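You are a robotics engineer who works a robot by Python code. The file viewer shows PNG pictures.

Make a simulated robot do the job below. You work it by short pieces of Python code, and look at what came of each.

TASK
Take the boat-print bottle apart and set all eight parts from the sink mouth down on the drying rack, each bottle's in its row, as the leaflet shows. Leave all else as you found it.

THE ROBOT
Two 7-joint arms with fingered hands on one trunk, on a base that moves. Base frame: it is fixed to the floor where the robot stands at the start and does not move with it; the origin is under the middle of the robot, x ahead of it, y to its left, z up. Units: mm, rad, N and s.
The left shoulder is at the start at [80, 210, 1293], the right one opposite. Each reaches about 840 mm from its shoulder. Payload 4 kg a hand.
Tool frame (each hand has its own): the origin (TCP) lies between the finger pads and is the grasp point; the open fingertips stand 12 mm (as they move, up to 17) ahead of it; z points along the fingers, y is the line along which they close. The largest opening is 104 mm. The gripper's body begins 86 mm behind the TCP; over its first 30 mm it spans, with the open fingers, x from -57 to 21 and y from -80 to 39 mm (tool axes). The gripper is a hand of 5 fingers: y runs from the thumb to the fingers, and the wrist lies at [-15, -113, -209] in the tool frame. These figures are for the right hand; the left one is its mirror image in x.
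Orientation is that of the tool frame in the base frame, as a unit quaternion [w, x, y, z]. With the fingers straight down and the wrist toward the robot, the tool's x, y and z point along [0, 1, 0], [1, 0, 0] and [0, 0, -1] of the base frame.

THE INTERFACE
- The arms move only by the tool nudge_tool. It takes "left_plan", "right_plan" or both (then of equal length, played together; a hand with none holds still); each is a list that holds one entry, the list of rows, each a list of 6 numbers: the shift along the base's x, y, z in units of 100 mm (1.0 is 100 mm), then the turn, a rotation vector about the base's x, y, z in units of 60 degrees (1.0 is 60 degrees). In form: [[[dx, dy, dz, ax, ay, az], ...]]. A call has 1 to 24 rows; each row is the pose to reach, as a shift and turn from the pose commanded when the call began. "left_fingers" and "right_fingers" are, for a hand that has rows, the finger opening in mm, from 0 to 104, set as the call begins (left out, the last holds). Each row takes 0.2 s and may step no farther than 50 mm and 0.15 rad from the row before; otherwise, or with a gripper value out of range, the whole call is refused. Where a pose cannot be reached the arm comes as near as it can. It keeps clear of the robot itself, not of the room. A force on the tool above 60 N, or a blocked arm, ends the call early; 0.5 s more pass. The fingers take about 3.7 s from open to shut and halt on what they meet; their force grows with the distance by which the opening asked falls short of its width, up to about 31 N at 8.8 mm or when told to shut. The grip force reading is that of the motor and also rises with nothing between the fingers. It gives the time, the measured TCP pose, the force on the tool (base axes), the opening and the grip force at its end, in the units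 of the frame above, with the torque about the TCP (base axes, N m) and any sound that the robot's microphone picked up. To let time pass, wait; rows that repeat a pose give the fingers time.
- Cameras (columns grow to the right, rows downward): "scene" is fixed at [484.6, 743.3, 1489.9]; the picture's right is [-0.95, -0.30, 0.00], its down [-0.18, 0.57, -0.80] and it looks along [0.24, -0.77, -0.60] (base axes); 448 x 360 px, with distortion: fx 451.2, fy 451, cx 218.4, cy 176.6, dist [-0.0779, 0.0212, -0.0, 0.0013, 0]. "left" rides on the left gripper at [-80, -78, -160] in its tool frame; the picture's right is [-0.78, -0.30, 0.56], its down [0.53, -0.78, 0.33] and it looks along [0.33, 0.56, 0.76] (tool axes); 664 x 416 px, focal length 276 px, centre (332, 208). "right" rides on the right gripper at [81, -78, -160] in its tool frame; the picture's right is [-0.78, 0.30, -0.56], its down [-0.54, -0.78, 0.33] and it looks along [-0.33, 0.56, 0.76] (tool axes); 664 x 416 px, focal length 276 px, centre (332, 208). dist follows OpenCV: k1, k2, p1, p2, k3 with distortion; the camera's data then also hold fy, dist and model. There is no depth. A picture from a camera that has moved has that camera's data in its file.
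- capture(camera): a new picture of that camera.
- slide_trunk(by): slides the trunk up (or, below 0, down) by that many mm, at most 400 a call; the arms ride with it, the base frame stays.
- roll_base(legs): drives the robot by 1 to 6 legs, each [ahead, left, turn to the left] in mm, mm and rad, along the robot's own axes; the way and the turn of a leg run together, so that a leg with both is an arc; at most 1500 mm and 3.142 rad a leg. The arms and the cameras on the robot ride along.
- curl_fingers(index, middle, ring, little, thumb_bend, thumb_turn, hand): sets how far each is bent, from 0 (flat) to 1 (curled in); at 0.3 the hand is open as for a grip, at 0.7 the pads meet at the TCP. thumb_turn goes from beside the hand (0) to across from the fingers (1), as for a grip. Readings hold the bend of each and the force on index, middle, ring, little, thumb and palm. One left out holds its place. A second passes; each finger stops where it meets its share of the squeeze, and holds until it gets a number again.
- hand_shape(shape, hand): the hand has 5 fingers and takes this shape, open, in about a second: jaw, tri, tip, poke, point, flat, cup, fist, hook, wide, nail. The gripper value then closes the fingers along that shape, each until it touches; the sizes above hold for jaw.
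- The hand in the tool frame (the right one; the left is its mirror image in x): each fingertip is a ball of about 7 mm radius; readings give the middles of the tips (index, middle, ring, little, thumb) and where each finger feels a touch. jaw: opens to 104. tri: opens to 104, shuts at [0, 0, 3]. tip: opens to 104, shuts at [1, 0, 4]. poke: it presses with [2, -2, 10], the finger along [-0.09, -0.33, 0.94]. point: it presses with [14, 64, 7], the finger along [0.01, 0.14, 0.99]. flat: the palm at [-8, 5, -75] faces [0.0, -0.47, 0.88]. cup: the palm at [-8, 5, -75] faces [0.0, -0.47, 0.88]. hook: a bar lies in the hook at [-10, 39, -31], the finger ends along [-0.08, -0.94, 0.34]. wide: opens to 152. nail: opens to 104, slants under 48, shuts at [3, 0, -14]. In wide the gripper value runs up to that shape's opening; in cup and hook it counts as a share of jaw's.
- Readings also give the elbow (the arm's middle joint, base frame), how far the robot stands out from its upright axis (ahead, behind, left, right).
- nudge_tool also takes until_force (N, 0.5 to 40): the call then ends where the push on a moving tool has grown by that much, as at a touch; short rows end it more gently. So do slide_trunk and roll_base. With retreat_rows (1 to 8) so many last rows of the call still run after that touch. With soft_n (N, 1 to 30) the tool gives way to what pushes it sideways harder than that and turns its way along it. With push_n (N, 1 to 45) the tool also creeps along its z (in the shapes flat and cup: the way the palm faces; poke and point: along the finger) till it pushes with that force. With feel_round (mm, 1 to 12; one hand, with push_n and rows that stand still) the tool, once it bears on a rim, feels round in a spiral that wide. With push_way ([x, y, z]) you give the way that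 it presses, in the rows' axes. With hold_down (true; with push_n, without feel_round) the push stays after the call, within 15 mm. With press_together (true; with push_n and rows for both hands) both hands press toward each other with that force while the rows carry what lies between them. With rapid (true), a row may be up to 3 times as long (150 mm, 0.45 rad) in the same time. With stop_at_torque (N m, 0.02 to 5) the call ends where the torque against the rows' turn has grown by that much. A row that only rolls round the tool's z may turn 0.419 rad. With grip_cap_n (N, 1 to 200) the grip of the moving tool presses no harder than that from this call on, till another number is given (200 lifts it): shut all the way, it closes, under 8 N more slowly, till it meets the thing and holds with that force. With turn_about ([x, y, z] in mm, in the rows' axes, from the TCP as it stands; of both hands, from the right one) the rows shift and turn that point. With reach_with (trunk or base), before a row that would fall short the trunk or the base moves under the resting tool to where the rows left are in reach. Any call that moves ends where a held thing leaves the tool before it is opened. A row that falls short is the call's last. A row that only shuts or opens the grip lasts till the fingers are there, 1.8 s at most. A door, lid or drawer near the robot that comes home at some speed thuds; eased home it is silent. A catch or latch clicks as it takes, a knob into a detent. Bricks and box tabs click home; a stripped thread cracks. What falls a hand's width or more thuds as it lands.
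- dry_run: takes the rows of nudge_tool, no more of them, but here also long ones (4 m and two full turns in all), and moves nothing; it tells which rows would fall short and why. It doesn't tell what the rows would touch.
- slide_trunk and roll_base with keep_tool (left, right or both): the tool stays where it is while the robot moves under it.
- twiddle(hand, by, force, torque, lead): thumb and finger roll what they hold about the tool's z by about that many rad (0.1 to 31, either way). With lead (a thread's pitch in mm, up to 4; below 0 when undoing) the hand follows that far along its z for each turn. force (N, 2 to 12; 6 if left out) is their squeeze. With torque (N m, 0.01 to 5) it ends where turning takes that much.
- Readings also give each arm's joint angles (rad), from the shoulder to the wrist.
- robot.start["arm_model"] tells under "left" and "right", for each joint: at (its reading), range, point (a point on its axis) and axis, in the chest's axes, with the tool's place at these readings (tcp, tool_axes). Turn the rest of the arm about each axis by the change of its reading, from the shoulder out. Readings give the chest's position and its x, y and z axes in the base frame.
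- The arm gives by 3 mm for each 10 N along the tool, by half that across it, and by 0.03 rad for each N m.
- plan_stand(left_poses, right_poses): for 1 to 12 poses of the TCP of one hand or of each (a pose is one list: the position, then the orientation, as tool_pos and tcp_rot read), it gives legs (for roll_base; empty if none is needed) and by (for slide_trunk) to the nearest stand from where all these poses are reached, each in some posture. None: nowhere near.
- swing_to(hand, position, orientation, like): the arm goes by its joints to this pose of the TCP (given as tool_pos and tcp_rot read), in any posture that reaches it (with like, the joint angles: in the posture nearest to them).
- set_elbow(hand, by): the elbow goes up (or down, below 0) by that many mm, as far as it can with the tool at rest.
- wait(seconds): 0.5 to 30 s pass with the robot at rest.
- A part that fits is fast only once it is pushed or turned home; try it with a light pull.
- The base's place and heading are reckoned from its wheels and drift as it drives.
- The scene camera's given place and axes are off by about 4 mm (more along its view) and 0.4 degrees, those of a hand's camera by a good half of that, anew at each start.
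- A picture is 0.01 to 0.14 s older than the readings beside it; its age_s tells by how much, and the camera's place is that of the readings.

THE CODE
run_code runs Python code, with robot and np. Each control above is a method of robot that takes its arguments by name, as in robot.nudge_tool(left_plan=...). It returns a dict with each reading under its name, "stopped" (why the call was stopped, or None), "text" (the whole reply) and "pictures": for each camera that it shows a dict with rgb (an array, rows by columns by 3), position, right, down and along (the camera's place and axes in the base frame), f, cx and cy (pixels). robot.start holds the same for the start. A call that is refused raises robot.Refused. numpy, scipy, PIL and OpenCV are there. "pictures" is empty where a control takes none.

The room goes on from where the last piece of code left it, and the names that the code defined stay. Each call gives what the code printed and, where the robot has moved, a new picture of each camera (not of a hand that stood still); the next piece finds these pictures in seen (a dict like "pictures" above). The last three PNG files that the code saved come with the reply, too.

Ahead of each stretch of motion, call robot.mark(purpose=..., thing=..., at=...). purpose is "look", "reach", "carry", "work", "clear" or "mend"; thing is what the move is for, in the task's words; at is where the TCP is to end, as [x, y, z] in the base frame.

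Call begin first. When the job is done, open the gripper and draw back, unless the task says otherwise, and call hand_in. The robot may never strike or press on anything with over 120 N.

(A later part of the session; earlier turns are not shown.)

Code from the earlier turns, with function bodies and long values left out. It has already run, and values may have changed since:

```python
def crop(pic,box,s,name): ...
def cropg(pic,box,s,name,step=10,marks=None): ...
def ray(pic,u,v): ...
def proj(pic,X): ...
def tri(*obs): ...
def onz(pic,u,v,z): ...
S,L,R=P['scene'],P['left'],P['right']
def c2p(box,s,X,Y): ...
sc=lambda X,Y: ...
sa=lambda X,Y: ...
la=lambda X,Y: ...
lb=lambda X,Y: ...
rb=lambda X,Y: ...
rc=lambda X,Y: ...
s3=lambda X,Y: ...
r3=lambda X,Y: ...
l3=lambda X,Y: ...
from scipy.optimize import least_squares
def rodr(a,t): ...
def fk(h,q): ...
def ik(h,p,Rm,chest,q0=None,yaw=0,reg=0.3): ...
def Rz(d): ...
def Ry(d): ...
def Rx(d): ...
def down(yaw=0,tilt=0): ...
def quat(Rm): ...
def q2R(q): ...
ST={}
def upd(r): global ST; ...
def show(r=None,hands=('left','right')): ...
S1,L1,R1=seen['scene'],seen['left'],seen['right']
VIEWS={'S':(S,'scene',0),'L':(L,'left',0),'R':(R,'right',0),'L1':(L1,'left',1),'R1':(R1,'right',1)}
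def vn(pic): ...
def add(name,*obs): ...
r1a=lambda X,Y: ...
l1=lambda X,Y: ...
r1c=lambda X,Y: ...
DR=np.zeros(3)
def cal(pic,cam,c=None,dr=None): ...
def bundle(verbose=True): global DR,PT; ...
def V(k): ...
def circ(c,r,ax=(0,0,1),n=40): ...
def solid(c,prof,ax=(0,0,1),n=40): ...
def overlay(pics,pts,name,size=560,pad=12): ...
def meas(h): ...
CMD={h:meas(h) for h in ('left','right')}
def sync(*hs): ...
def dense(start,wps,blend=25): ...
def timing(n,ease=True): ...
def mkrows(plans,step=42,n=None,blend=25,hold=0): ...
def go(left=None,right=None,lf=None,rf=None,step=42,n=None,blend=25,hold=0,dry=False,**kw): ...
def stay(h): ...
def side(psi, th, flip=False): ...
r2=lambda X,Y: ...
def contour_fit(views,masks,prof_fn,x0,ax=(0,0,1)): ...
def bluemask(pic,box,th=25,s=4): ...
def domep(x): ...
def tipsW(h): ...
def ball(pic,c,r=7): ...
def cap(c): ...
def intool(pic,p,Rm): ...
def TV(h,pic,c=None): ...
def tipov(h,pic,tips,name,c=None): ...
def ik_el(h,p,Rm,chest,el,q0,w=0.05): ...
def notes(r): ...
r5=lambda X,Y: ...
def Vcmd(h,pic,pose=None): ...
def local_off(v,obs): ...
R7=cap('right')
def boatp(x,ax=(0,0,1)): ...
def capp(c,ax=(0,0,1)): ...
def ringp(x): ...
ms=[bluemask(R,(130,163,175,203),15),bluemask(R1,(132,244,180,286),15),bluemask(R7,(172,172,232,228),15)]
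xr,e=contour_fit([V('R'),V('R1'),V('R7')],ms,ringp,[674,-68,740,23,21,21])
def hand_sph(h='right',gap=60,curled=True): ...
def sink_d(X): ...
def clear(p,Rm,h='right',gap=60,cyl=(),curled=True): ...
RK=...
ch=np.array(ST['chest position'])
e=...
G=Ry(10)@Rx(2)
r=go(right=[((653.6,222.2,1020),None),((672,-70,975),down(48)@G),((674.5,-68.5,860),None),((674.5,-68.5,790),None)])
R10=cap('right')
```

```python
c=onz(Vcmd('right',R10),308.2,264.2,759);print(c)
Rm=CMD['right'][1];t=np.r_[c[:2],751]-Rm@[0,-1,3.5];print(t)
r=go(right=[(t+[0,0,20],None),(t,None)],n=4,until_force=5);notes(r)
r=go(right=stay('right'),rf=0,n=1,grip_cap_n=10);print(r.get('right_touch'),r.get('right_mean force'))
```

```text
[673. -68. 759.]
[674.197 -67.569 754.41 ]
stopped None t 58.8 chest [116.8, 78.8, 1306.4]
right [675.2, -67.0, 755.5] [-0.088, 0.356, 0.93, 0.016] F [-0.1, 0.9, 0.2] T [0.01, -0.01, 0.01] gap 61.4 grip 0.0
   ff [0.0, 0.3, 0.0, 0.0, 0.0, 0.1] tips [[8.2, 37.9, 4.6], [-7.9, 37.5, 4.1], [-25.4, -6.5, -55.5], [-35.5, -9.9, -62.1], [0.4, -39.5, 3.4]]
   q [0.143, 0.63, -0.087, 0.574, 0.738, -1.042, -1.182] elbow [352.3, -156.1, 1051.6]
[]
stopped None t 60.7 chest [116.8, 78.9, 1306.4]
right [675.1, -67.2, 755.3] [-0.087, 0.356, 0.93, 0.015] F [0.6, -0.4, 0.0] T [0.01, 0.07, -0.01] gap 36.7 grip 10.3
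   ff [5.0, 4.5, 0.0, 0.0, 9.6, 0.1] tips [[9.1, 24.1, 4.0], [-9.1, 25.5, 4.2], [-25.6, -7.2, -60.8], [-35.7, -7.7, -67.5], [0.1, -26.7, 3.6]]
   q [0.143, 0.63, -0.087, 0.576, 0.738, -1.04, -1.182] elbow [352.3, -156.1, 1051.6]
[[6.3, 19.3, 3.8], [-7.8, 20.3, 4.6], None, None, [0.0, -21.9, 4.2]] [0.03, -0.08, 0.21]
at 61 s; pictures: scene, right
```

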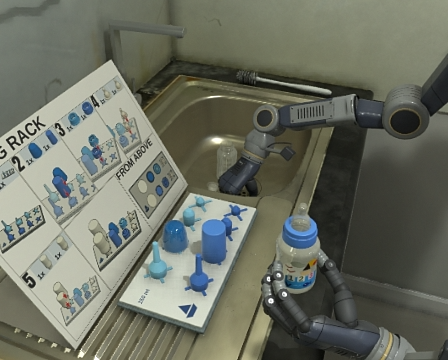

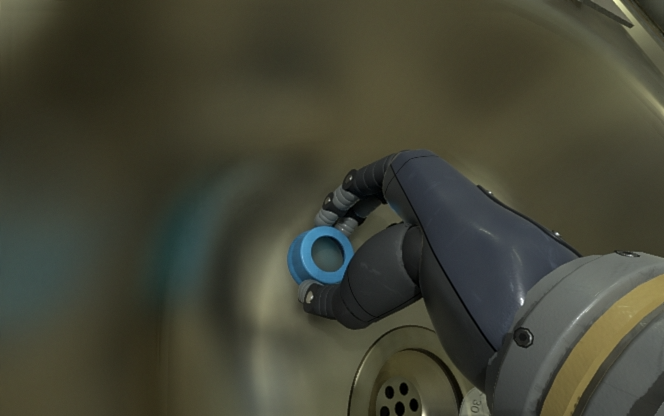

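```python
Rm=down(20)@G;print(clear(np.array([724,155,926]),Rm,gap=56,cyl=RK))
t=np.array([723,155.2,964])-Rm@[0,-0.8,4];print(t)
robot.mark(purpose='carry',thing='light blue ring to its peg on the drying rack',at=[724,155,926])
p=CMD['right'][0]
r=go(right=[(p+[0,0,110],None),((690,-40,985),down(35)@G),(t+[0,0,25],Rm),(t,None)],blend=30);notes(r)
R11=cap('right');S11=cap('scene')
def rackpts(): return np.array([PT[n] for n in PT if n[0] in 'DLc'])
v=Vcmd('right',R11);c=CMD['right'][0]+Rm@[0,-0.8,4]
cropg(R11,(190,150,420,400),4.5,'a.png',marks=proj(v,np.vstack([rackpts(),circ(c+[0,0,8],12.5),circ(c-[0,0,14],23)])))
cropg(S11,(150,170,230,250),10,'b.png')
```

```text
sink 10 [-9. 35.  4.] | Dcap 56 | Lcap 19 | Dringpeg 23 | Lteat 37 | Dteat 43
[724.118 154.873 967.909]
stopped None t 63.7 chest [116.6, 80.5, 1306.2]
right [723.3, 156.9, 968.6] [-0.081, 0.569, 0.817, 0.035] F [-0.9, -0.8, -0.5] T [0.07, 0.03, 0.0] gap 35.4 grip 10.1
   ff [4.7, 4.6, 0.0, 0.0, 9.6, 0.0] tips [[9.1, 24.1, 4.0], [-9.1, 25.5, 4.2], [-24.8, -4.5, -65.9], [-37.2, -5.5, -71.2], [-0.8, -27.3, 2.7]]
   q [-0.323, 0.815, -0.206, 1.011, 0.209, -1.182, 0.204] elbow [392.4, -69.5, 1085.5]
[]
at 64 s; pictures: scene, right, a.png, b.png
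```

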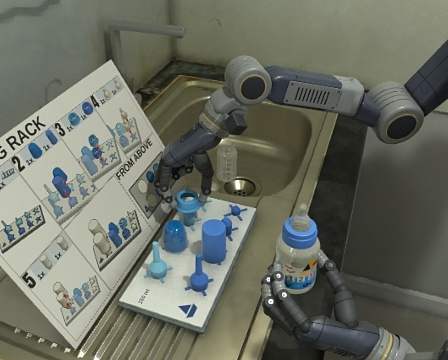

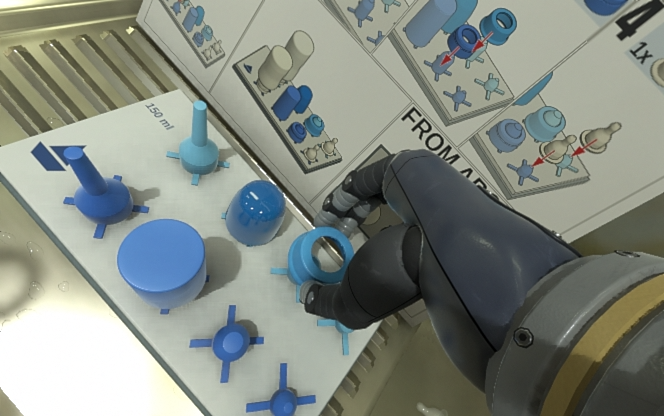

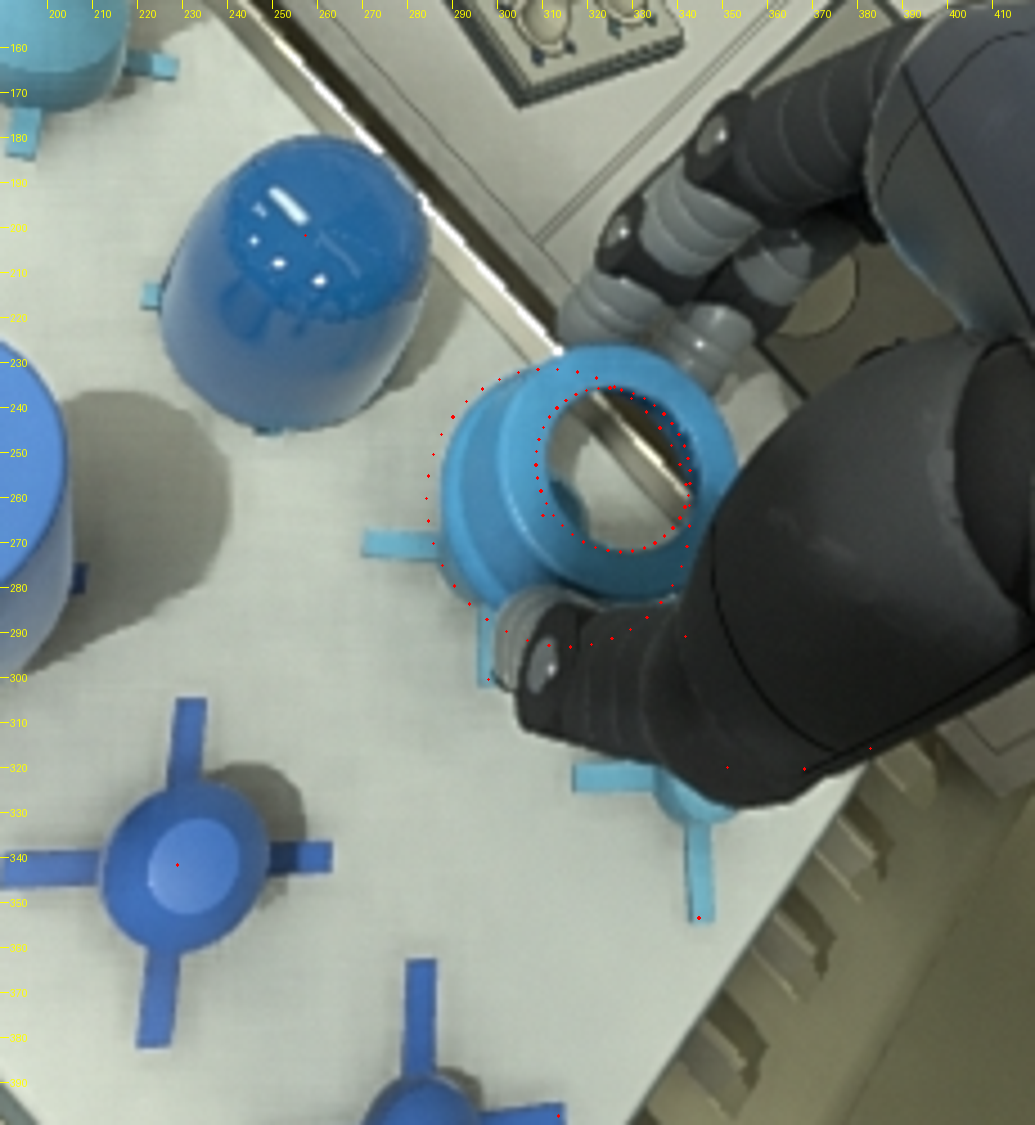

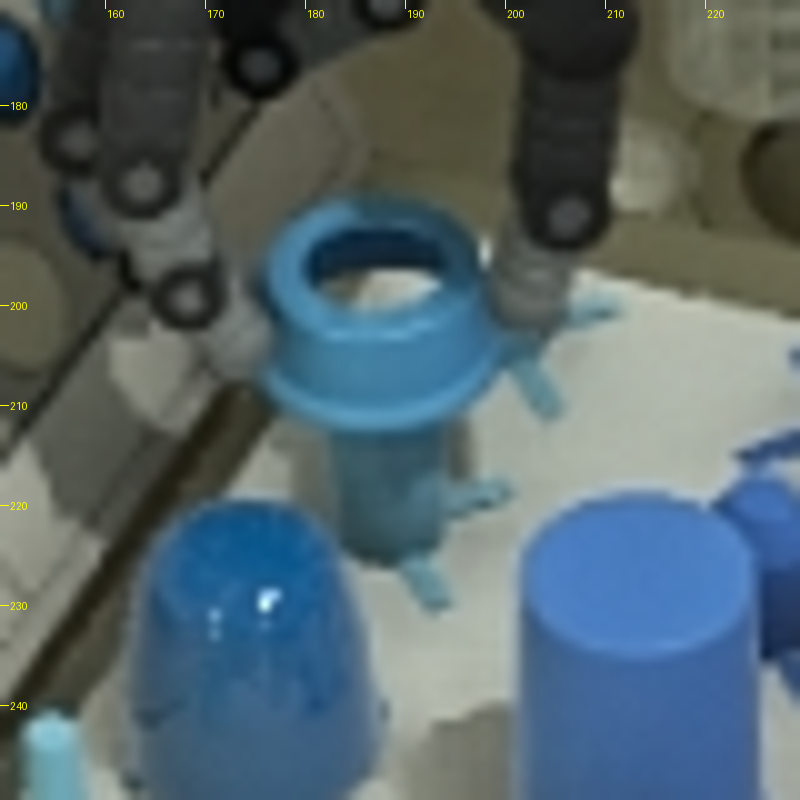

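```python
a=onz(v,327.6,254,c[2]+8.5);b=onz(v,297.4,270.5,908);print(a,b,b-a)
d=np.r_[(b-a)[:2],0];u=np.array([0.95,0.3,0]);d=d+u*0.5*(-1.0-d@u);print(d)
t=CMD['right'][0]+d
r=go(right=[(t-[0,0,10],None),(np.r_[t[:2],921],None)],n=6,until_force=3.5);notes(r)
cropg(cap('scene'),(150,180,230,260),10,'b.png');cropg(cap('right'),(255,200,385,320),6,'a.png')
```

```text
[723.2 154.3 972.5] [723.8 156.6 908. ] [  0.6   2.3 -64.5]
[-0.474  1.961  0.   ]
stopped stopped in row 6 (right hand): the force on the tool changed by as much as was asked; the commanded pose now lies on the row's line, as far along as the tool got t 66.4 chest [116.5, 80.7, 1306.1]
right [724.3, 158.6, 928.2] [-0.079, 0.569, 0.818, 0.036] F [0.3, 0.8, 0.5] T [0.0, -0.03, 0.0] gap 35.5 grip 10.2
   ff [5.1, 4.6, 0.0, 0.0, 9.6, 0.1] tips [[9.1, 24.1, 4.0], [-9.1, 25.5, 4.2], [-24.8, -4.5, -65.9], [-37.2, -5.5, -71.2], [-0.9, -27.6, 3.0]]
   q [-0.33, 0.777, -0.206, 0.93, 0.208, -1.061, 0.188] elbow [382.1, -71.0, 1076.8]
["stopped in row 6 (right hand): the force on the tool changed by as much as was asked; the commanded pose now lies on the row's line, as far along as the tool got"]
at 66 s; pictures: scene, right, b.png, a.png
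```

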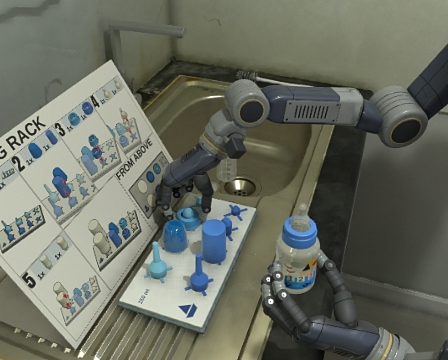

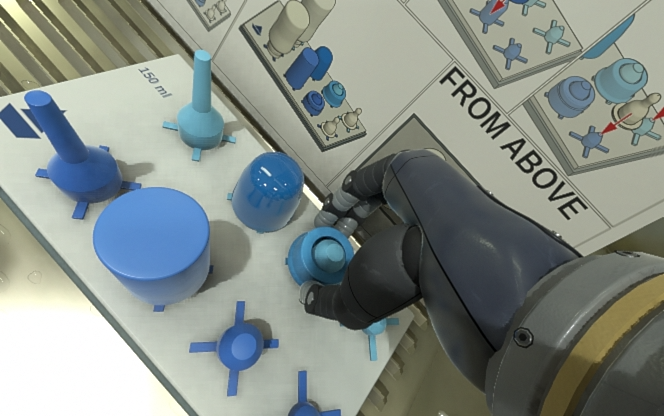

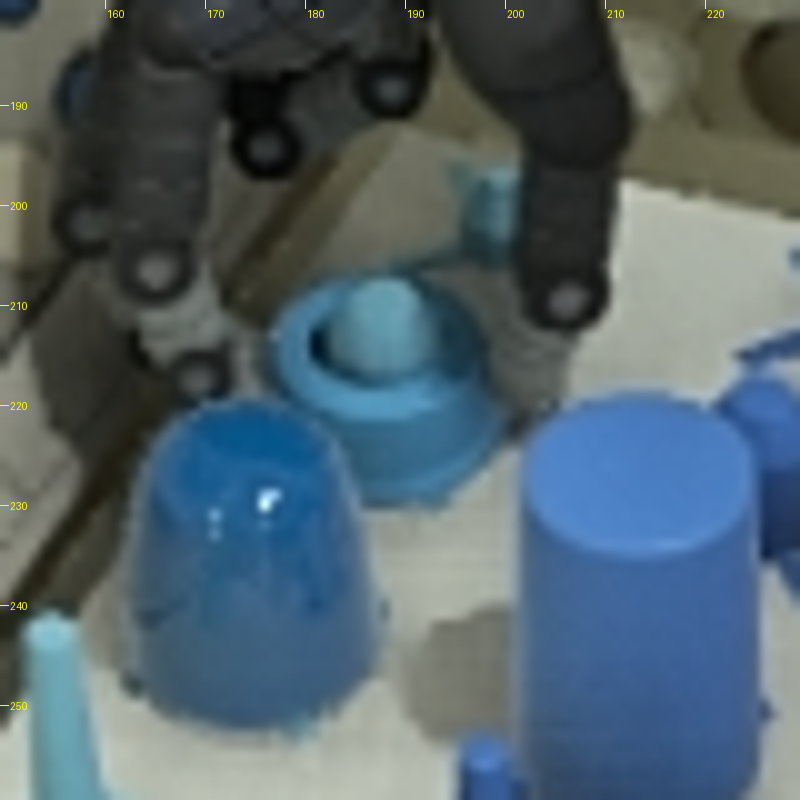

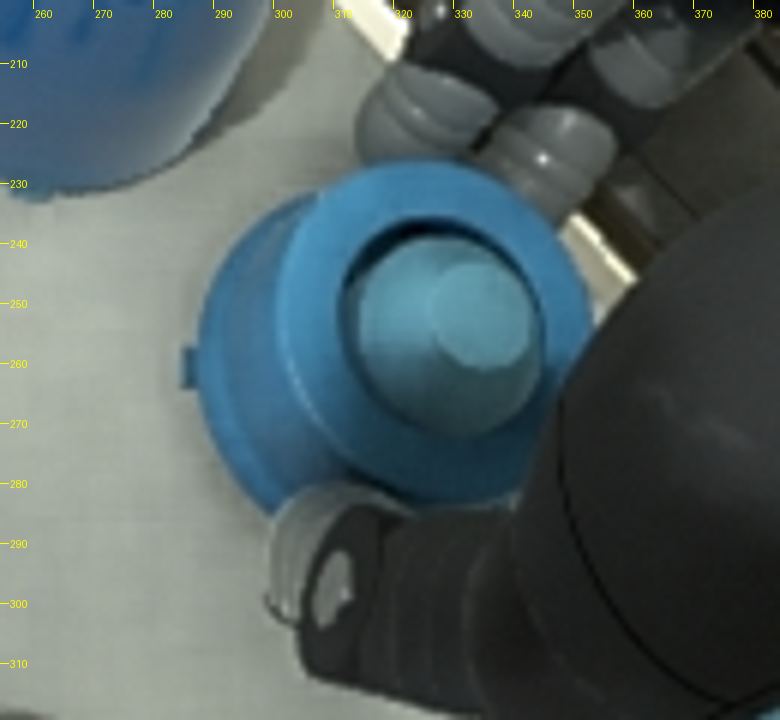

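```python
L7=cap('left');S12=cap('scene');show(None,['left']);print(ST.get('left_touch'))
CMD['left']=(np.array([505.1,320.1,1039.5]),q2R([0.765,0.2262,0.4873,-0.3552]))
vl=Vcmd('left',L7);vs=cal(S12,'scene',None,DR)
def axv(a,b): 
    v=np.array([a,b,1.]);return v/np.linalg.norm(v)
def bring(x): return solid(x[:3],[(0,20.7),(13,20.7),(13,18.8),(19,18.5)],axv(x[3],x[4]))
ms=[bluemask(L7,(378,198,442,276),35),bluemask(S12,(275,210,326,256),35)]
xb,e=contour_fit([vl,vs],ms,bring,[508,316,1083,0,0]);print(xb,e)
def full(x): return np.vstack([bring(x),solid(x[:3],[(-12,28),(-74,28),(33,10),(52,3)],axv(x[3],x[4]))])
overlay([vl,vs],full(xb),'a.png',size=850)
```

```text
stopped stopped in row 6 (right hand): the force on the tool changed by as much as was asked; the commanded pose now lies on the row's line, as far along as the tool got t 66.4 chest [116.5, 80.7, 1306.1]
left [504.5, 320.5, 1039.7] [0.765, 0.226, 0.488, -0.355] F [0.9, 0.3, -0.5] T [-0.01, 0.02, 0.04] gap 40.3 grip 31.7
   ff [16.7, 10.3, 4.5, 0.0, 31.3, 0.0] tips [[-6.4, 29.3, 4.0], [11.1, 29.6, 3.5], [26.5, 29.3, 0.4], [43.6, 24.9, -11.9], [-0.2, -33.5, 2.9]]
   q [0.099, -0.466, 0.311, 1.58, 2.578, -0.986, -0.613] elbow [42.3, 268.7, 1047.9]
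[[-5.6, 25.3, 4.1], [10.6, 26.0, 3.7], [26.8, 25.9, -0.8], None, [-0.1, -29.7, 1.9]]
[ 506.789  315.68  1084.717   -0.076    0.026] 1.2965679541613069
a.png (272, 155, 482, 365) 4.0476190476190474
a.png (240, 191, 348, 299) 7.87037037037037
at 66 s; pictures: a.png
```

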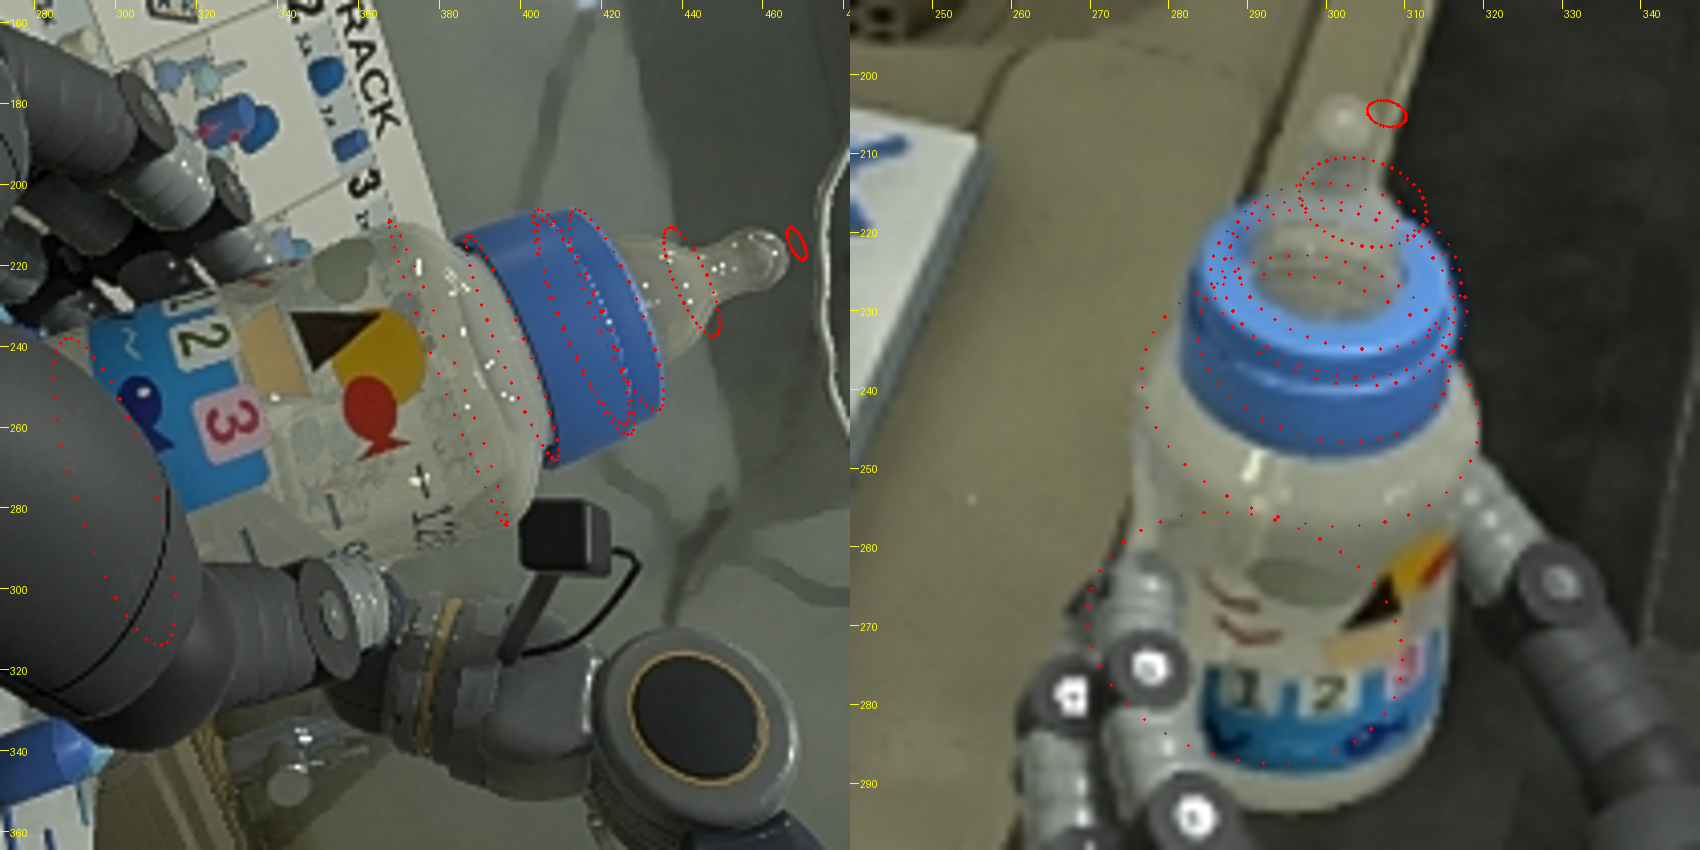

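```python
print(tri((vl,458.5,218.0),(vs,302.1,205.7)),tri((vl,424,230.6),(vs,300.2,224.4)),tri((vl,396.5,242),(vs,298.6,235.8)),tri((vl,300,277.5),(vs,294.5,277)))
print(proj(vs,tipsW('left')))
cropg(S12,(240,191,348,299),9,'a.png',marks=proj(vs,np.vstack([ball(vs,t) for t in tipsW('left')])))
```

```text
(array([ 509.2,  314.4, 1131.9]), [0.4, 0.4]) (array([ 507.4,  316.2, 1103.9]), [1.3, 1.3]) (array([ 507.3,  315.2, 1082.9]), [1.1, 1.1]) (array([ 503.6,  318.4, 1009.9]), [2.5, 2.5])
[[277.782 263.667]
 [274.031 268.345]
 [272.014 273.94 ]
 [274.964 284.898]
 [317.212 252.393]]
at 66 s; pictures: a.png
```

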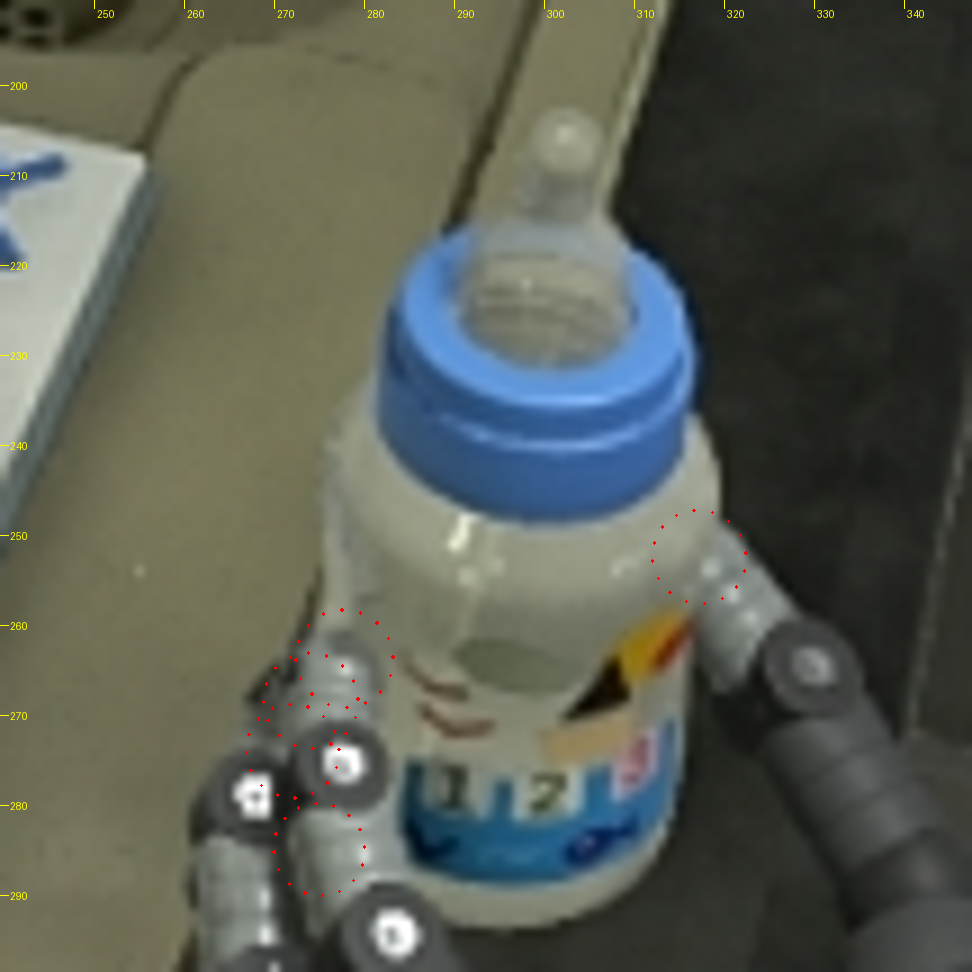

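```python
AX=axv(0.035,-0.03)
def tiltto(ax): 
    c=np.cross([0,0,1],ax);return rodr(c,np.arcsin(np.linalg.norm(c)))
RC=np.array([507.5,314,1090.])
def ringpose(yaw,h=0,off=(0,-1,3.5)):
    Rm=tiltto(AX)@down(yaw);return RC+AX*h-Rm@np.array(off),Rm
CMD['right']=(np.array([724,158,927.8]),down(20)@G)
q=ST['right_joint angles']
for yw in (0,-10,-20,0,40,80,120,135,145):
    q,e,pts=ik('right',*ringpose(yw),np.array(ST['chest position']),q);print(yw,round(e,1),q.round(2),pts[3].round())
wps=[((724,158,1020),None),((630,215,1165),down(8)),ringpose(0,75),ringpose(0,28)]
go(right=wps,dry=True)
```

```text
0 0.0 [-0.83  1.03 -0.51  1.21 -0.12 -1.89  1.13] [ 369.   46. 1137.]
-10 0.0 [-0.88  1.07 -0.49  1.11 -0.16 -1.95  1.28] [ 364.   60. 1147.]
-20 0.0 [-0.99  1.09 -0.31  1.   -0.35 -1.99  1.35] [ 339.   83. 1151.]
0 0.0 [-0.91  0.99 -0.36  1.21 -0.25 -1.88  1.05] [ 347.   57. 1127.]
40 0.0 [-0.73  0.88 -0.36  1.42  0.1  -1.64  0.41] [ 362.   13. 1102.]
80 0.0 [-0.63  0.92 -0.28  1.3   0.57 -1.58 -0.33] [ 380.    0. 1110.]
120 0.0 [-0.63  1.11 -0.22  0.9   0.89 -1.73 -1.07] [ 406.   21. 1156.]
135 0.0 [-0.65  1.22 -0.23  0.68  0.95 -1.8  -1.35] [ 415.   34. 1186.]
145 0.0 [-0.68  1.31 -0.25  0.5   0.97 -1.84 -1.55] [ 419.   45. 1211.]
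every row is in reach
right fingertips at the last pose, as now bent (base frame): [[533.0, 321.0, 1115.0], [534.0, 303.0, 1115.0], [507.0, 285.0, 1185.0], [507.0, 273.0, 1190.0], [481.0, 311.0, 1118.0]]
right 0 [724. 158. 947.] 0.0 [-0.33  0.8  -0.2   0.95  0.21 -1.11  0.19] el [ 386.  -68. 1084.] wr [ 642.   73. 1154.]
right 3 [ 704.  170. 1052.] 0.0 [-0.37  0.9  -0.23  1.16  0.14 -1.42  0.33] el [ 404.  -53. 1106.] wr [ 614.   97. 1260.]
right 6 [ 645.  206. 1142.] 0.0 [-0.52  1.05 -0.31  1.28 -0.05 -1.75  0.57] el [ 414.   -9. 1141.] wr [ 539.  166. 1351.]
right 9 [ 565.  268. 1167.] 0.0 [-0.74  1.13 -0.36  1.26 -0.16 -1.94  0.82] el [ 393.   43. 1162.] wr [ 457.  242. 1378.]
right 12 [ 510.  313. 1135.] 0.0 [-0.89  1.09 -0.38  1.2  -0.21 -1.95  1.03] el [ 361.   67. 1152.] wr [ 404.  291. 1347.]
right 13 [ 510.  313. 1121.] 0.0 [-0.89  1.06 -0.38  1.21 -0.22 -1.93  1.04] el [ 358.   63. 1144.] wr [ 404.  292. 1334.]
at 66 s; pictures: scene
```

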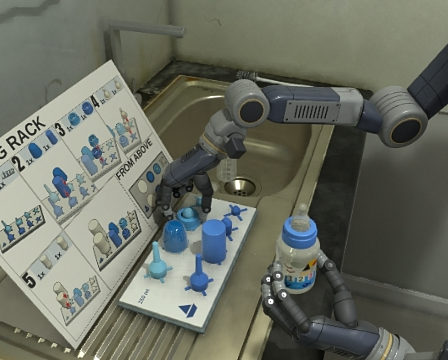

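```python
robot.mark(purpose='clear',thing='light blue ring on the rack',at=[724,158,1000])
go(right=stay('right'),rf=58,n=1)
robot.mark(purpose='reach',thing='screw ring of the boat-print bottle',at=ringpose(0)[0].round().tolist())
r=go(right=wps,blend=20);notes(r)
R13=cap('right');L13=cap('left');vr=Vcmd('right',R13);vl=Vcmd('left',L13)
xb=np.r_[RC-AX*7,AX[:2]]
overlay([vr,vl],np.vstack([full(xb)]),'a.png',size=850)
cropg(L13,(380,120,560,330),5,'b.png',marks=proj(vl,np.vstack([ball(vl,CMD['right'][0]+CMD['right'][1]@t) for t in np.array(ST['right_fingertips'])[[0,1,4]]])))
```

```text
stopped None t 67.9 chest [116.6, 80.7, 1306.2]
right [723.7, 158.0, 927.0] [-0.079, 0.569, 0.818, 0.035] F [0.8, 0.4, -0.4] T [-0.01, -0.02, -0.03] gap 58.0 grip 0.0
   ff [0.0, 0.0, 0.0, 0.1, 0.1, 0.0] tips [[8.2, 35.8, 4.5], [-9.2, 36.6, 4.2], [-24.5, -6.2, -57.3], [-36.6, -7.7, -63.0], [-0.6, -36.5, 3.3]]
   q [-0.33, 0.773, -0.206, 0.934, 0.208, -1.063, 0.187] elbow [380.9, -71.3, 1078.9]
stopped None t 71.7 chest [115.8, 81.2, 1304.7]
right [509.1, 311.9, 1119.4] [-0.023, 0.706, 0.708, -0.001] F [-0.2, 0.2, 0.1] T [0.03, 0.03, -0.01] gap 58.0 grip 0.0
   ff [0.0, 0.0, 0.0, 0.1, 0.0, 0.1] tips [[8.2, 35.8, 4.5], [-9.2, 36.6, 4.2], [-24.7, -7.0, -56.4], [-37.1, -7.5, -62.0], [-0.6, -36.5, 3.3]]
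   q [-0.901, 1.052, -0.377, 1.218, -0.23, -1.934, 1.035] elbow [358.5, 63.1, 1140.6]
[]
a.png (224, 208, 350, 334) 6.746031746031746
a.png (270, 160, 476, 366) 4.12621359223301
at 72 s; pictures: scene, right, a.png, b.png
```

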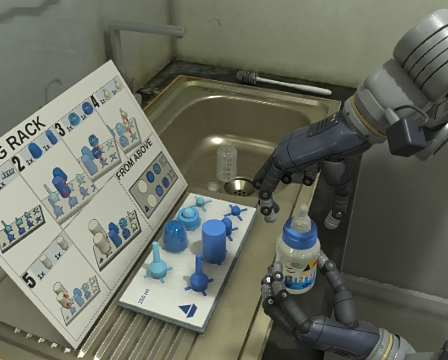

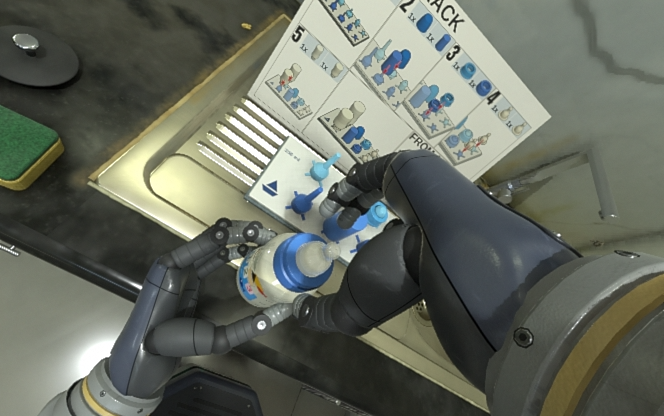

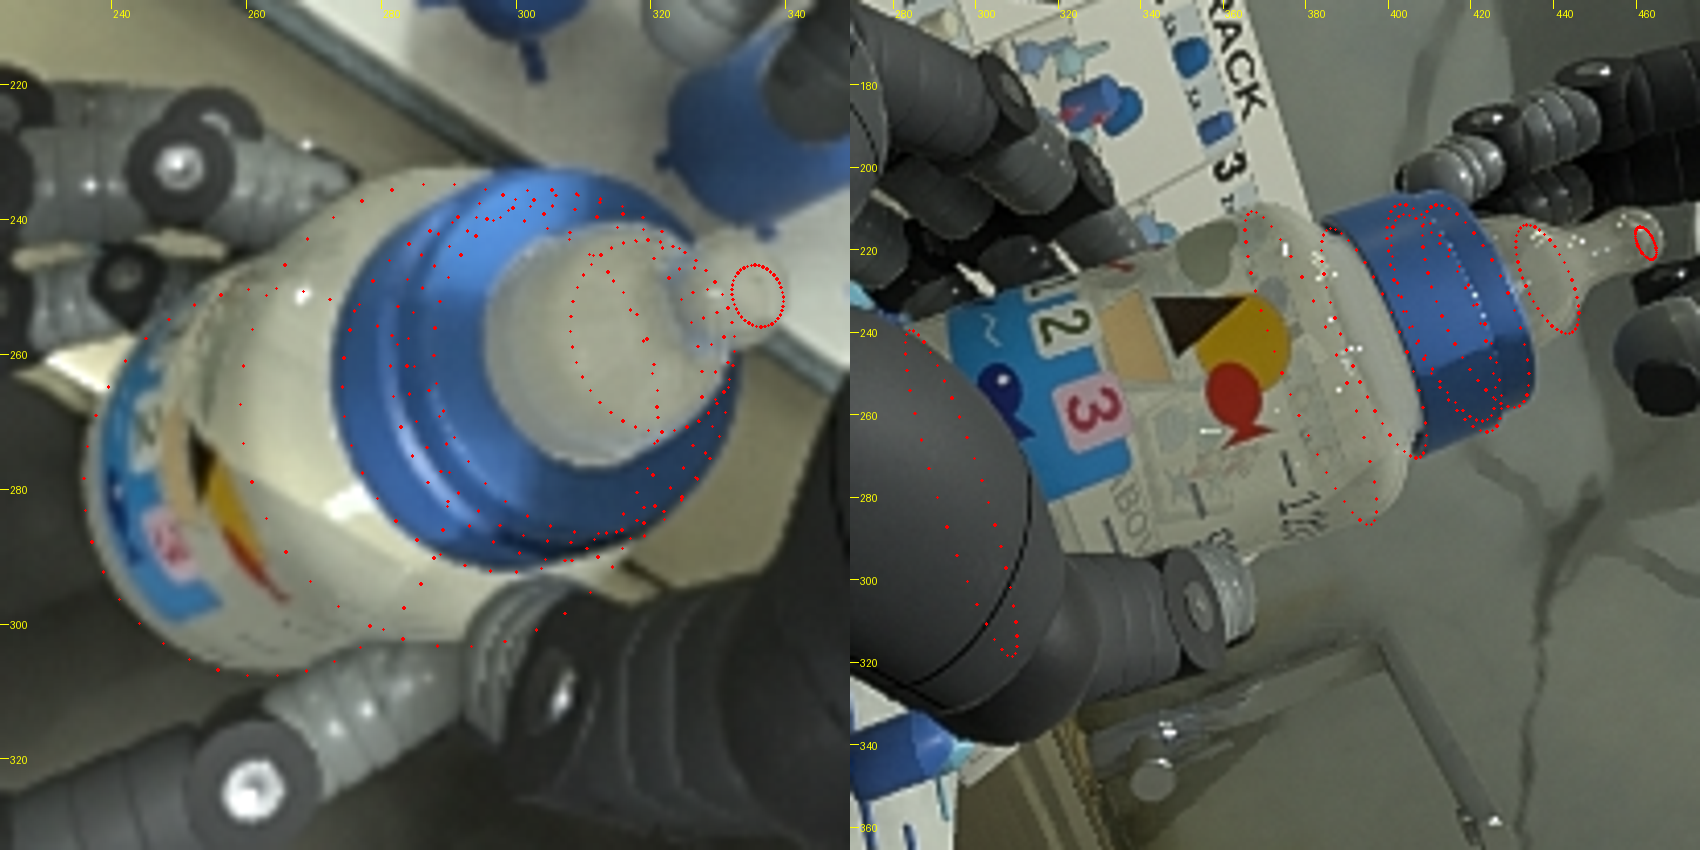

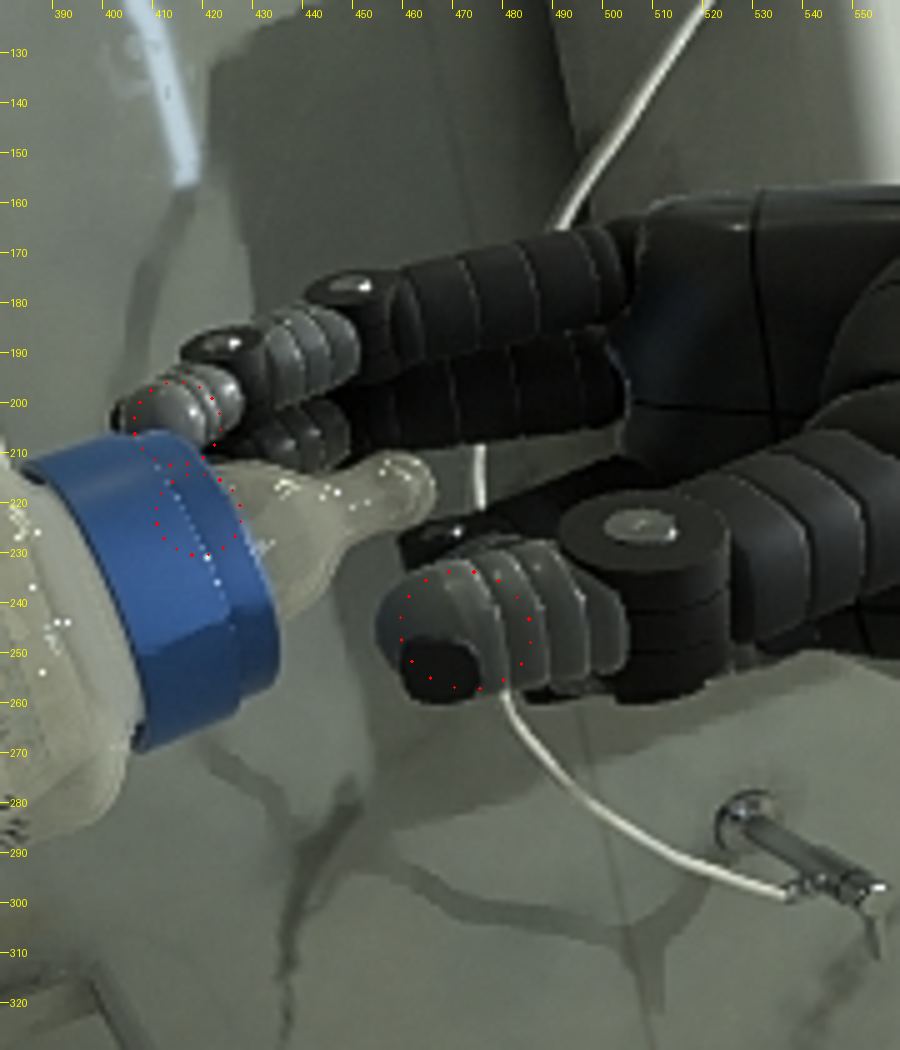

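```python
print(CMD['right'][0]);CMD['right']=(np.array([509.2,312.3,1119.5]),CMD['right'][1]);vr=Vcmd('right',R13)
tipb=tri((vl,458.8,217.6),(vr,333.3,250.2));topc=tri((vl,424.3,230.4),(vr,311.3,258.3));print(tipb,topc)
m_l=bluemask(L13,(378,198,442,276),20)
a=np.array(R13['rgb']).copy();a[:244,322:]=0;a[:232,:]=0;a[:256,330:]=0
m_r=bluemask({'rgb':a},(266,226,340,298),20)
def f(x):
    ang=np.linspace(0,2*np.pi,32,endpoint=False);Dn=np.c_[np.cos(ang),np.sin(ang)];ax=axv(x[3],x[4])
    pts=solid(x[:3],[(0,x[5]),(13.5,x[5]),(13.5,x[5]-1.8),(20,x[5]-2.3)],ax)
    res=[(proj(v,pts)@Dn.T).max(0)-(m@Dn.T).max(0) for v,m in ((vl,m_l),(vr,m_r))]
    tp=x[:3]+ax*x[6]
    return np.concatenate(res+[3*(proj(vl,tp)[0]-[458.8,217.6]),3*(proj(vr,tp)[0]-[333.3,250.2])])
s=least_squares(f,np.r_[xb,20.7,48],loss='soft_l1',f_scale=.5);print(s.x,np.abs(s.fun).mean())
```

```text
[ 509.601  313.057 1121.432]
(array([ 508.8,  314. , 1132.6]), [0.4, 0.4]) (array([ 507.3,  315.2, 1105.2]), [0.0, 0.0])
[ 507.275  315.828 1084.183    0.02    -0.025   21.173   48.092] 0.867681319627089
at 72 s; pictures: none, as the robot has not moved
```

```python
AX=axv(0.03,-0.033);RC=np.array([507.1,315.6,1091.3])
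r=go(right=[ringpose(0)],n=4)
r=go(right=stay('right'),rf=0,n=1,grip_cap_n=200);show(r,['left']);print(r.get('right_touch'),r.get('right_mean force'),r.get('left_mean force'));print([l for l in r['text'].split('\n') if 'allow' in l])
L14=cap('left');cropg(L14,(270,140,520,340),4,'a.png')
```

```text
stopped None t 72.7 chest [115.6, 81.2, 1304.7]
right [506.6, 315.7, 1096.1] [-0.022, 0.707, 0.707, -0.003] F [0.4, -0.1, -0.8] T [0.03, -0.01, 0.03] gap 58.0 grip 0.1
   ff [0.0, 0.0, 0.0, 0.0, 0.0, 0.1] tips [[8.2, 35.8, 4.5], [-9.2, 36.6, 4.2], [-24.7, -7.0, -56.4], [-37.1, -7.5, -62.0], [-0.6, -36.5, 3.3]]
   q [-0.906, 1.005, -0.382, 1.211, -0.239, -1.888, 1.063] elbow [350.6, 56.4, 1131.0]
stopped None t 74.4 chest [115.7, 81.2, 1304.7]
right [508.9, 316.1, 1094.5] [-0.022, 0.707, 0.707, -0.002] F [-0.2, 0.0, 0.0] T [0.0, 0.02, -0.05] gap 30.9 grip 23.5
   ff [15.0, 14.4, 0.0, 0.0, 28.2, 0.1] tips [[9.9, 22.4, 3.9], [-8.4, 23.1, 2.8], [-25.2, -6.9, -61.0], [-35.6, -7.2, -66.1], [0.9, -27.4, 2.7]]
   q [-0.904, 1.005, -0.382, 1.211, -0.239, -1.887, 1.063] elbow [350.6, 56.4, 1131.0]
stopped None t 74.4 chest [115.7, 81.2, 1304.7]
left [504.5, 320.6, 1039.7] [0.765, 0.226, 0.488, -0.355] F [1.0, -0.6, -0.1] T [0.03, -0.03, 0.09] gap 40.3 grip 30.9
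   ff [16.6, 10.3, 3.4, 0.0, 30.7, 0.0] tips [[-6.4, 29.3, 4.0], [11.1, 29.6, 3.5], [27.0, 31.4, -0.3], [43.6, 24.9, -11.9], [-0.2, -33.5, 2.9]]
   q [0.101, -0.466, 0.307, 1.581, 2.578, -0.983, -0.616] elbow [42.3, 268.7, 1047.9]
[[7.7, 19.4, 3.6], [-7.7, 18.7, 4.0], None, None, [-1.3, -22.2, 3.7]] [0.01, 0.19, 0.34] [0.06, -0.01, -0.05]
["right joints allow a turn about the tool's z of: [1.047, -2.793]"]
at 74 s; pictures: scene, right, a.png
```

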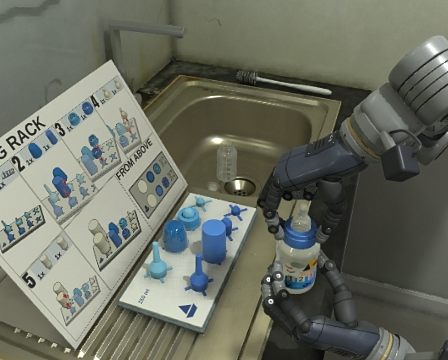

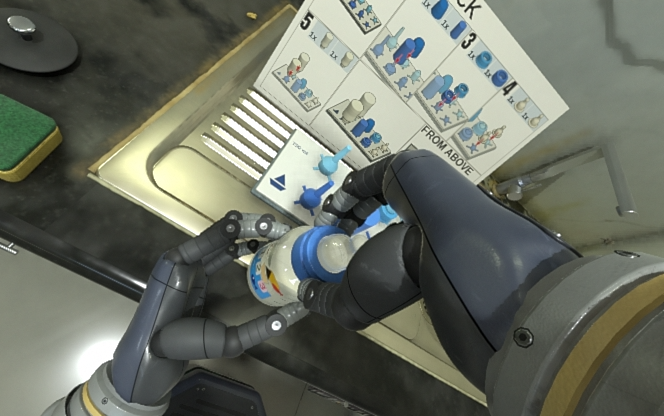

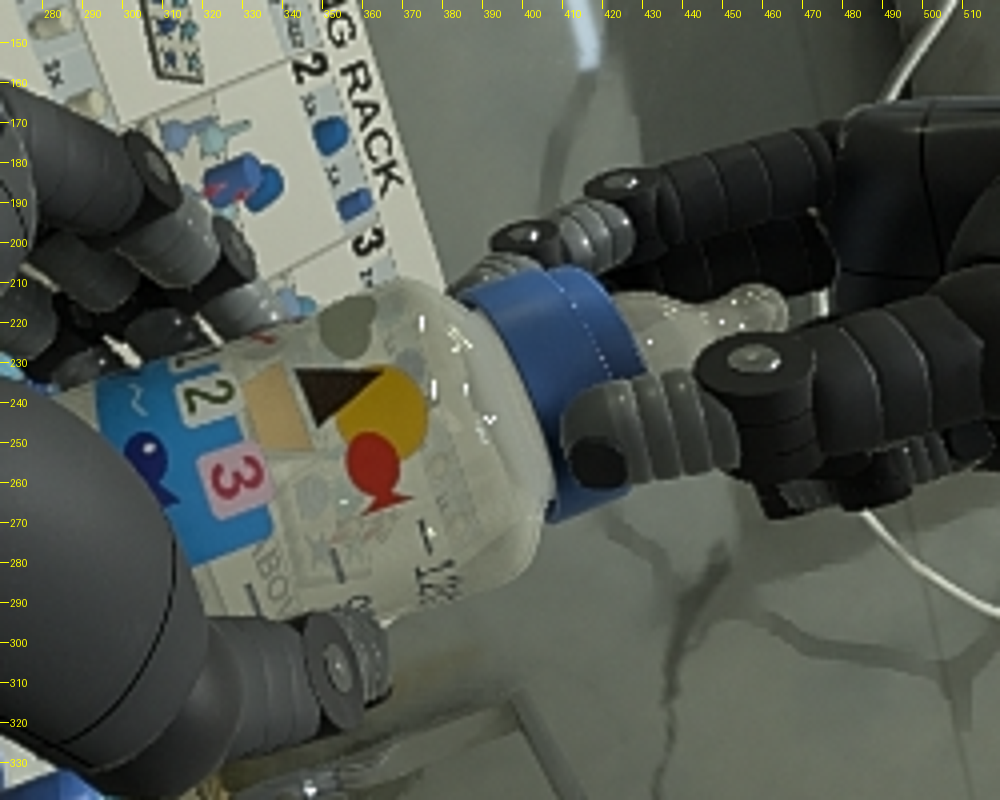

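```python
robot.mark(purpose='work',thing='unscrew the ring of the boat-print bottle',at=ringpose(135,1.2)[0].round().tolist())
r=go(right=[ringpose(15,0.1),ringpose(30,0.2)],n=6,blend=0,stop_at_torque=1.2);notes(r);show(r,['left'])
L15=cap('left');cropg(L15,(270,140,520,340),4,'a.png')
```

```text
stopped None t 76.1 chest [115.6, 82.0, 1305.1]
right [509.1, 314.8, 1095.5] [-0.017, 0.51, 0.86, 0.007] F [1.1, -3.4, 0.4] T [-0.14, -0.13, -0.76] gap 28.7 grip 30.9
   ff [14.7, 22.2, 0.0, 0.0, 32.0, 0.1] tips [[9.9, 22.4, 3.9], [-11.3, 19.8, 3.3], [-24.7, -3.8, -64.8], [-36.9, -4.2, -71.6], [10.6, -25.9, 2.5]]
   q [-0.761, 0.909, -0.414, 1.401, -0.005, -1.705, 0.627] elbow [363.0, 19.8, 1106.2]
[]
stopped None t 76.1 chest [115.6, 82.0, 1305.1]
left [504.7, 322.6, 1040.6] [0.769, 0.217, 0.491, -0.347] F [-0.5, 3.0, 1.5] T [-0.08, 0.09, 0.77] gap 39.8 grip 31.5
   ff [19.2, 11.7, 2.9, 0.1, 32.9, 0.0] tips [[-5.9, 28.4, 4.2], [9.9, 29.8, 3.8], [27.1, 30.2, 0.1], [43.6, 24.9, -11.9], [0.3, -34.5, 2.8]]
   q [0.119, -0.473, 0.291, 1.583, 2.597, -0.972, -0.635] elbow [42.6, 263.3, 1047.0]
at 76 s; pictures: scene, right, a.png
```

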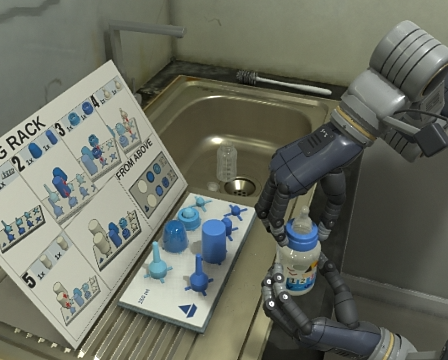

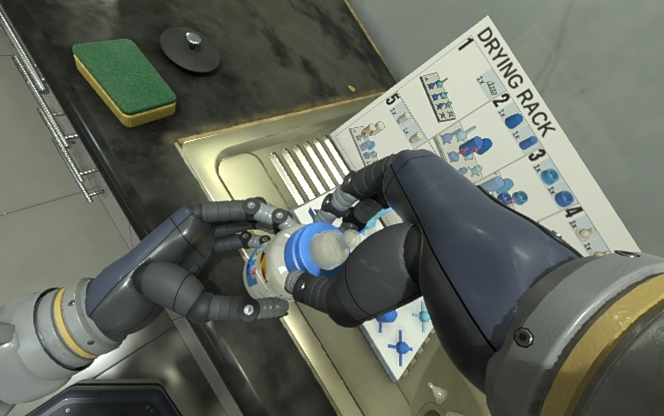

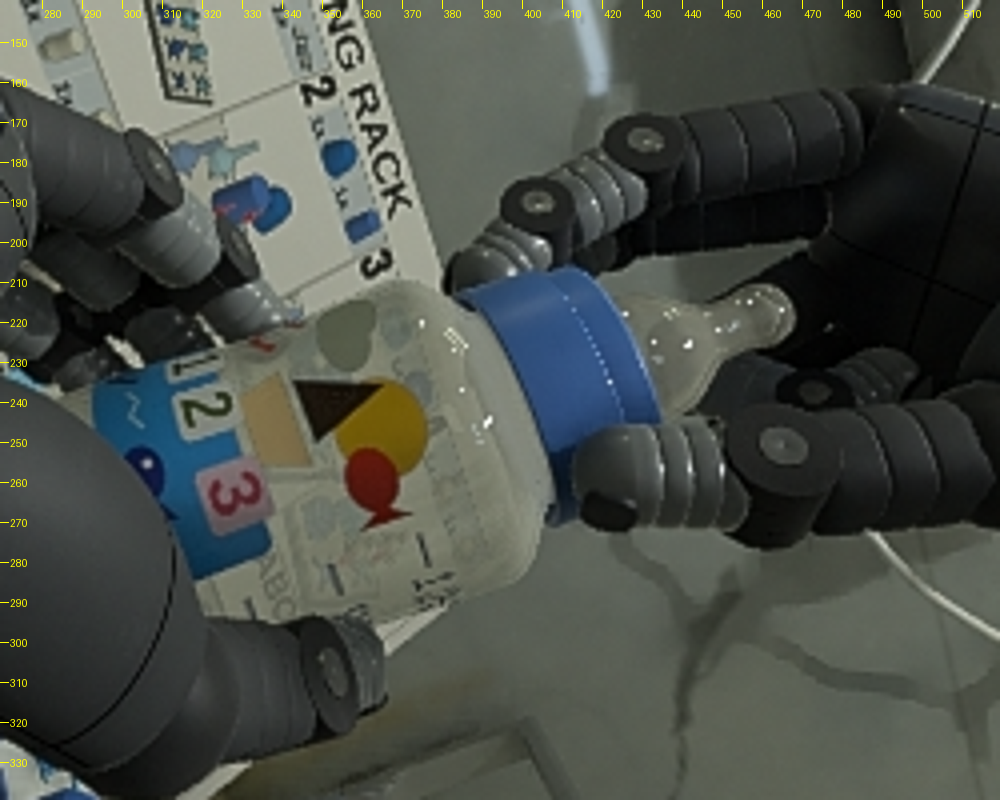

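```python
print(ST.get('right_touch'),ST['right_bend'])
r=go(right=[ringpose(40,0.3)],n=3,blend=0);notes(r);show(r,['left']);print(ST.get('right_touch'),ST['right_bend'])
L15=cap('left');cropg(L15,(270,140,520,340),4,'a.png')
```

```text
[[7.9, 19.9, 4.9], [-7.2, 17.5, 9.0], None, None, [9.3, -21.1, 2.9]] [0.57, 0.6, 1.0, 1.0, 0.55, 0.95]
stopped None t 77.4 chest [115.7, 82.0, 1305.1]
right [509.2, 315.5, 1095.9] [-0.018, 0.435, 0.9, 0.01] F [1.7, -2.2, -0.6] T [-0.06, -0.08, -0.85] gap 28.1 grip 31.2
   ff [13.6, 20.4, 0.0, 0.0, 35.8, 0.0] tips [[9.9, 22.0, 4.1], [-8.6, 20.5, 3.5], [-24.7, -3.8, -64.8], [-36.9, -4.2, -71.6], [8.6, -25.7, 3.2]]
   q [-0.721, 0.892, -0.403, 1.428, 0.096, -1.648, 0.466] elbow [366.7, 7.4, 1103.2]
[]
stopped None t 77.4 chest [115.7, 82.0, 1305.1]
left [504.8, 322.2, 1039.4] [0.769, 0.219, 0.489, -0.348] F [-2.2, 1.5, 1.6] T [-0.04, 0.03, 0.87] gap 39.5 grip 31.4
   ff [19.2, 11.3, 3.3, 0.0, 34.1, 0.0] tips [[-5.9, 28.4, 4.2], [11.7, 30.2, 2.9], [27.1, 30.2, 0.1], [43.6, 24.9, -11.9], [0.3, -34.5, 2.8]]
   q [0.12, -0.471, 0.288, 1.583, 2.597, -0.972, -0.639] elbow [40.9, 265.1, 1049.8]
[[9.5, 18.1, 5.2], [-7.1, 18.3, 5.0], None, None, [8.4, -22.8, 3.9]] [0.58, 0.59, 1.0, 1.0, 0.55, 0.97]
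at 77 s; pictures: scene, right, a.png
```

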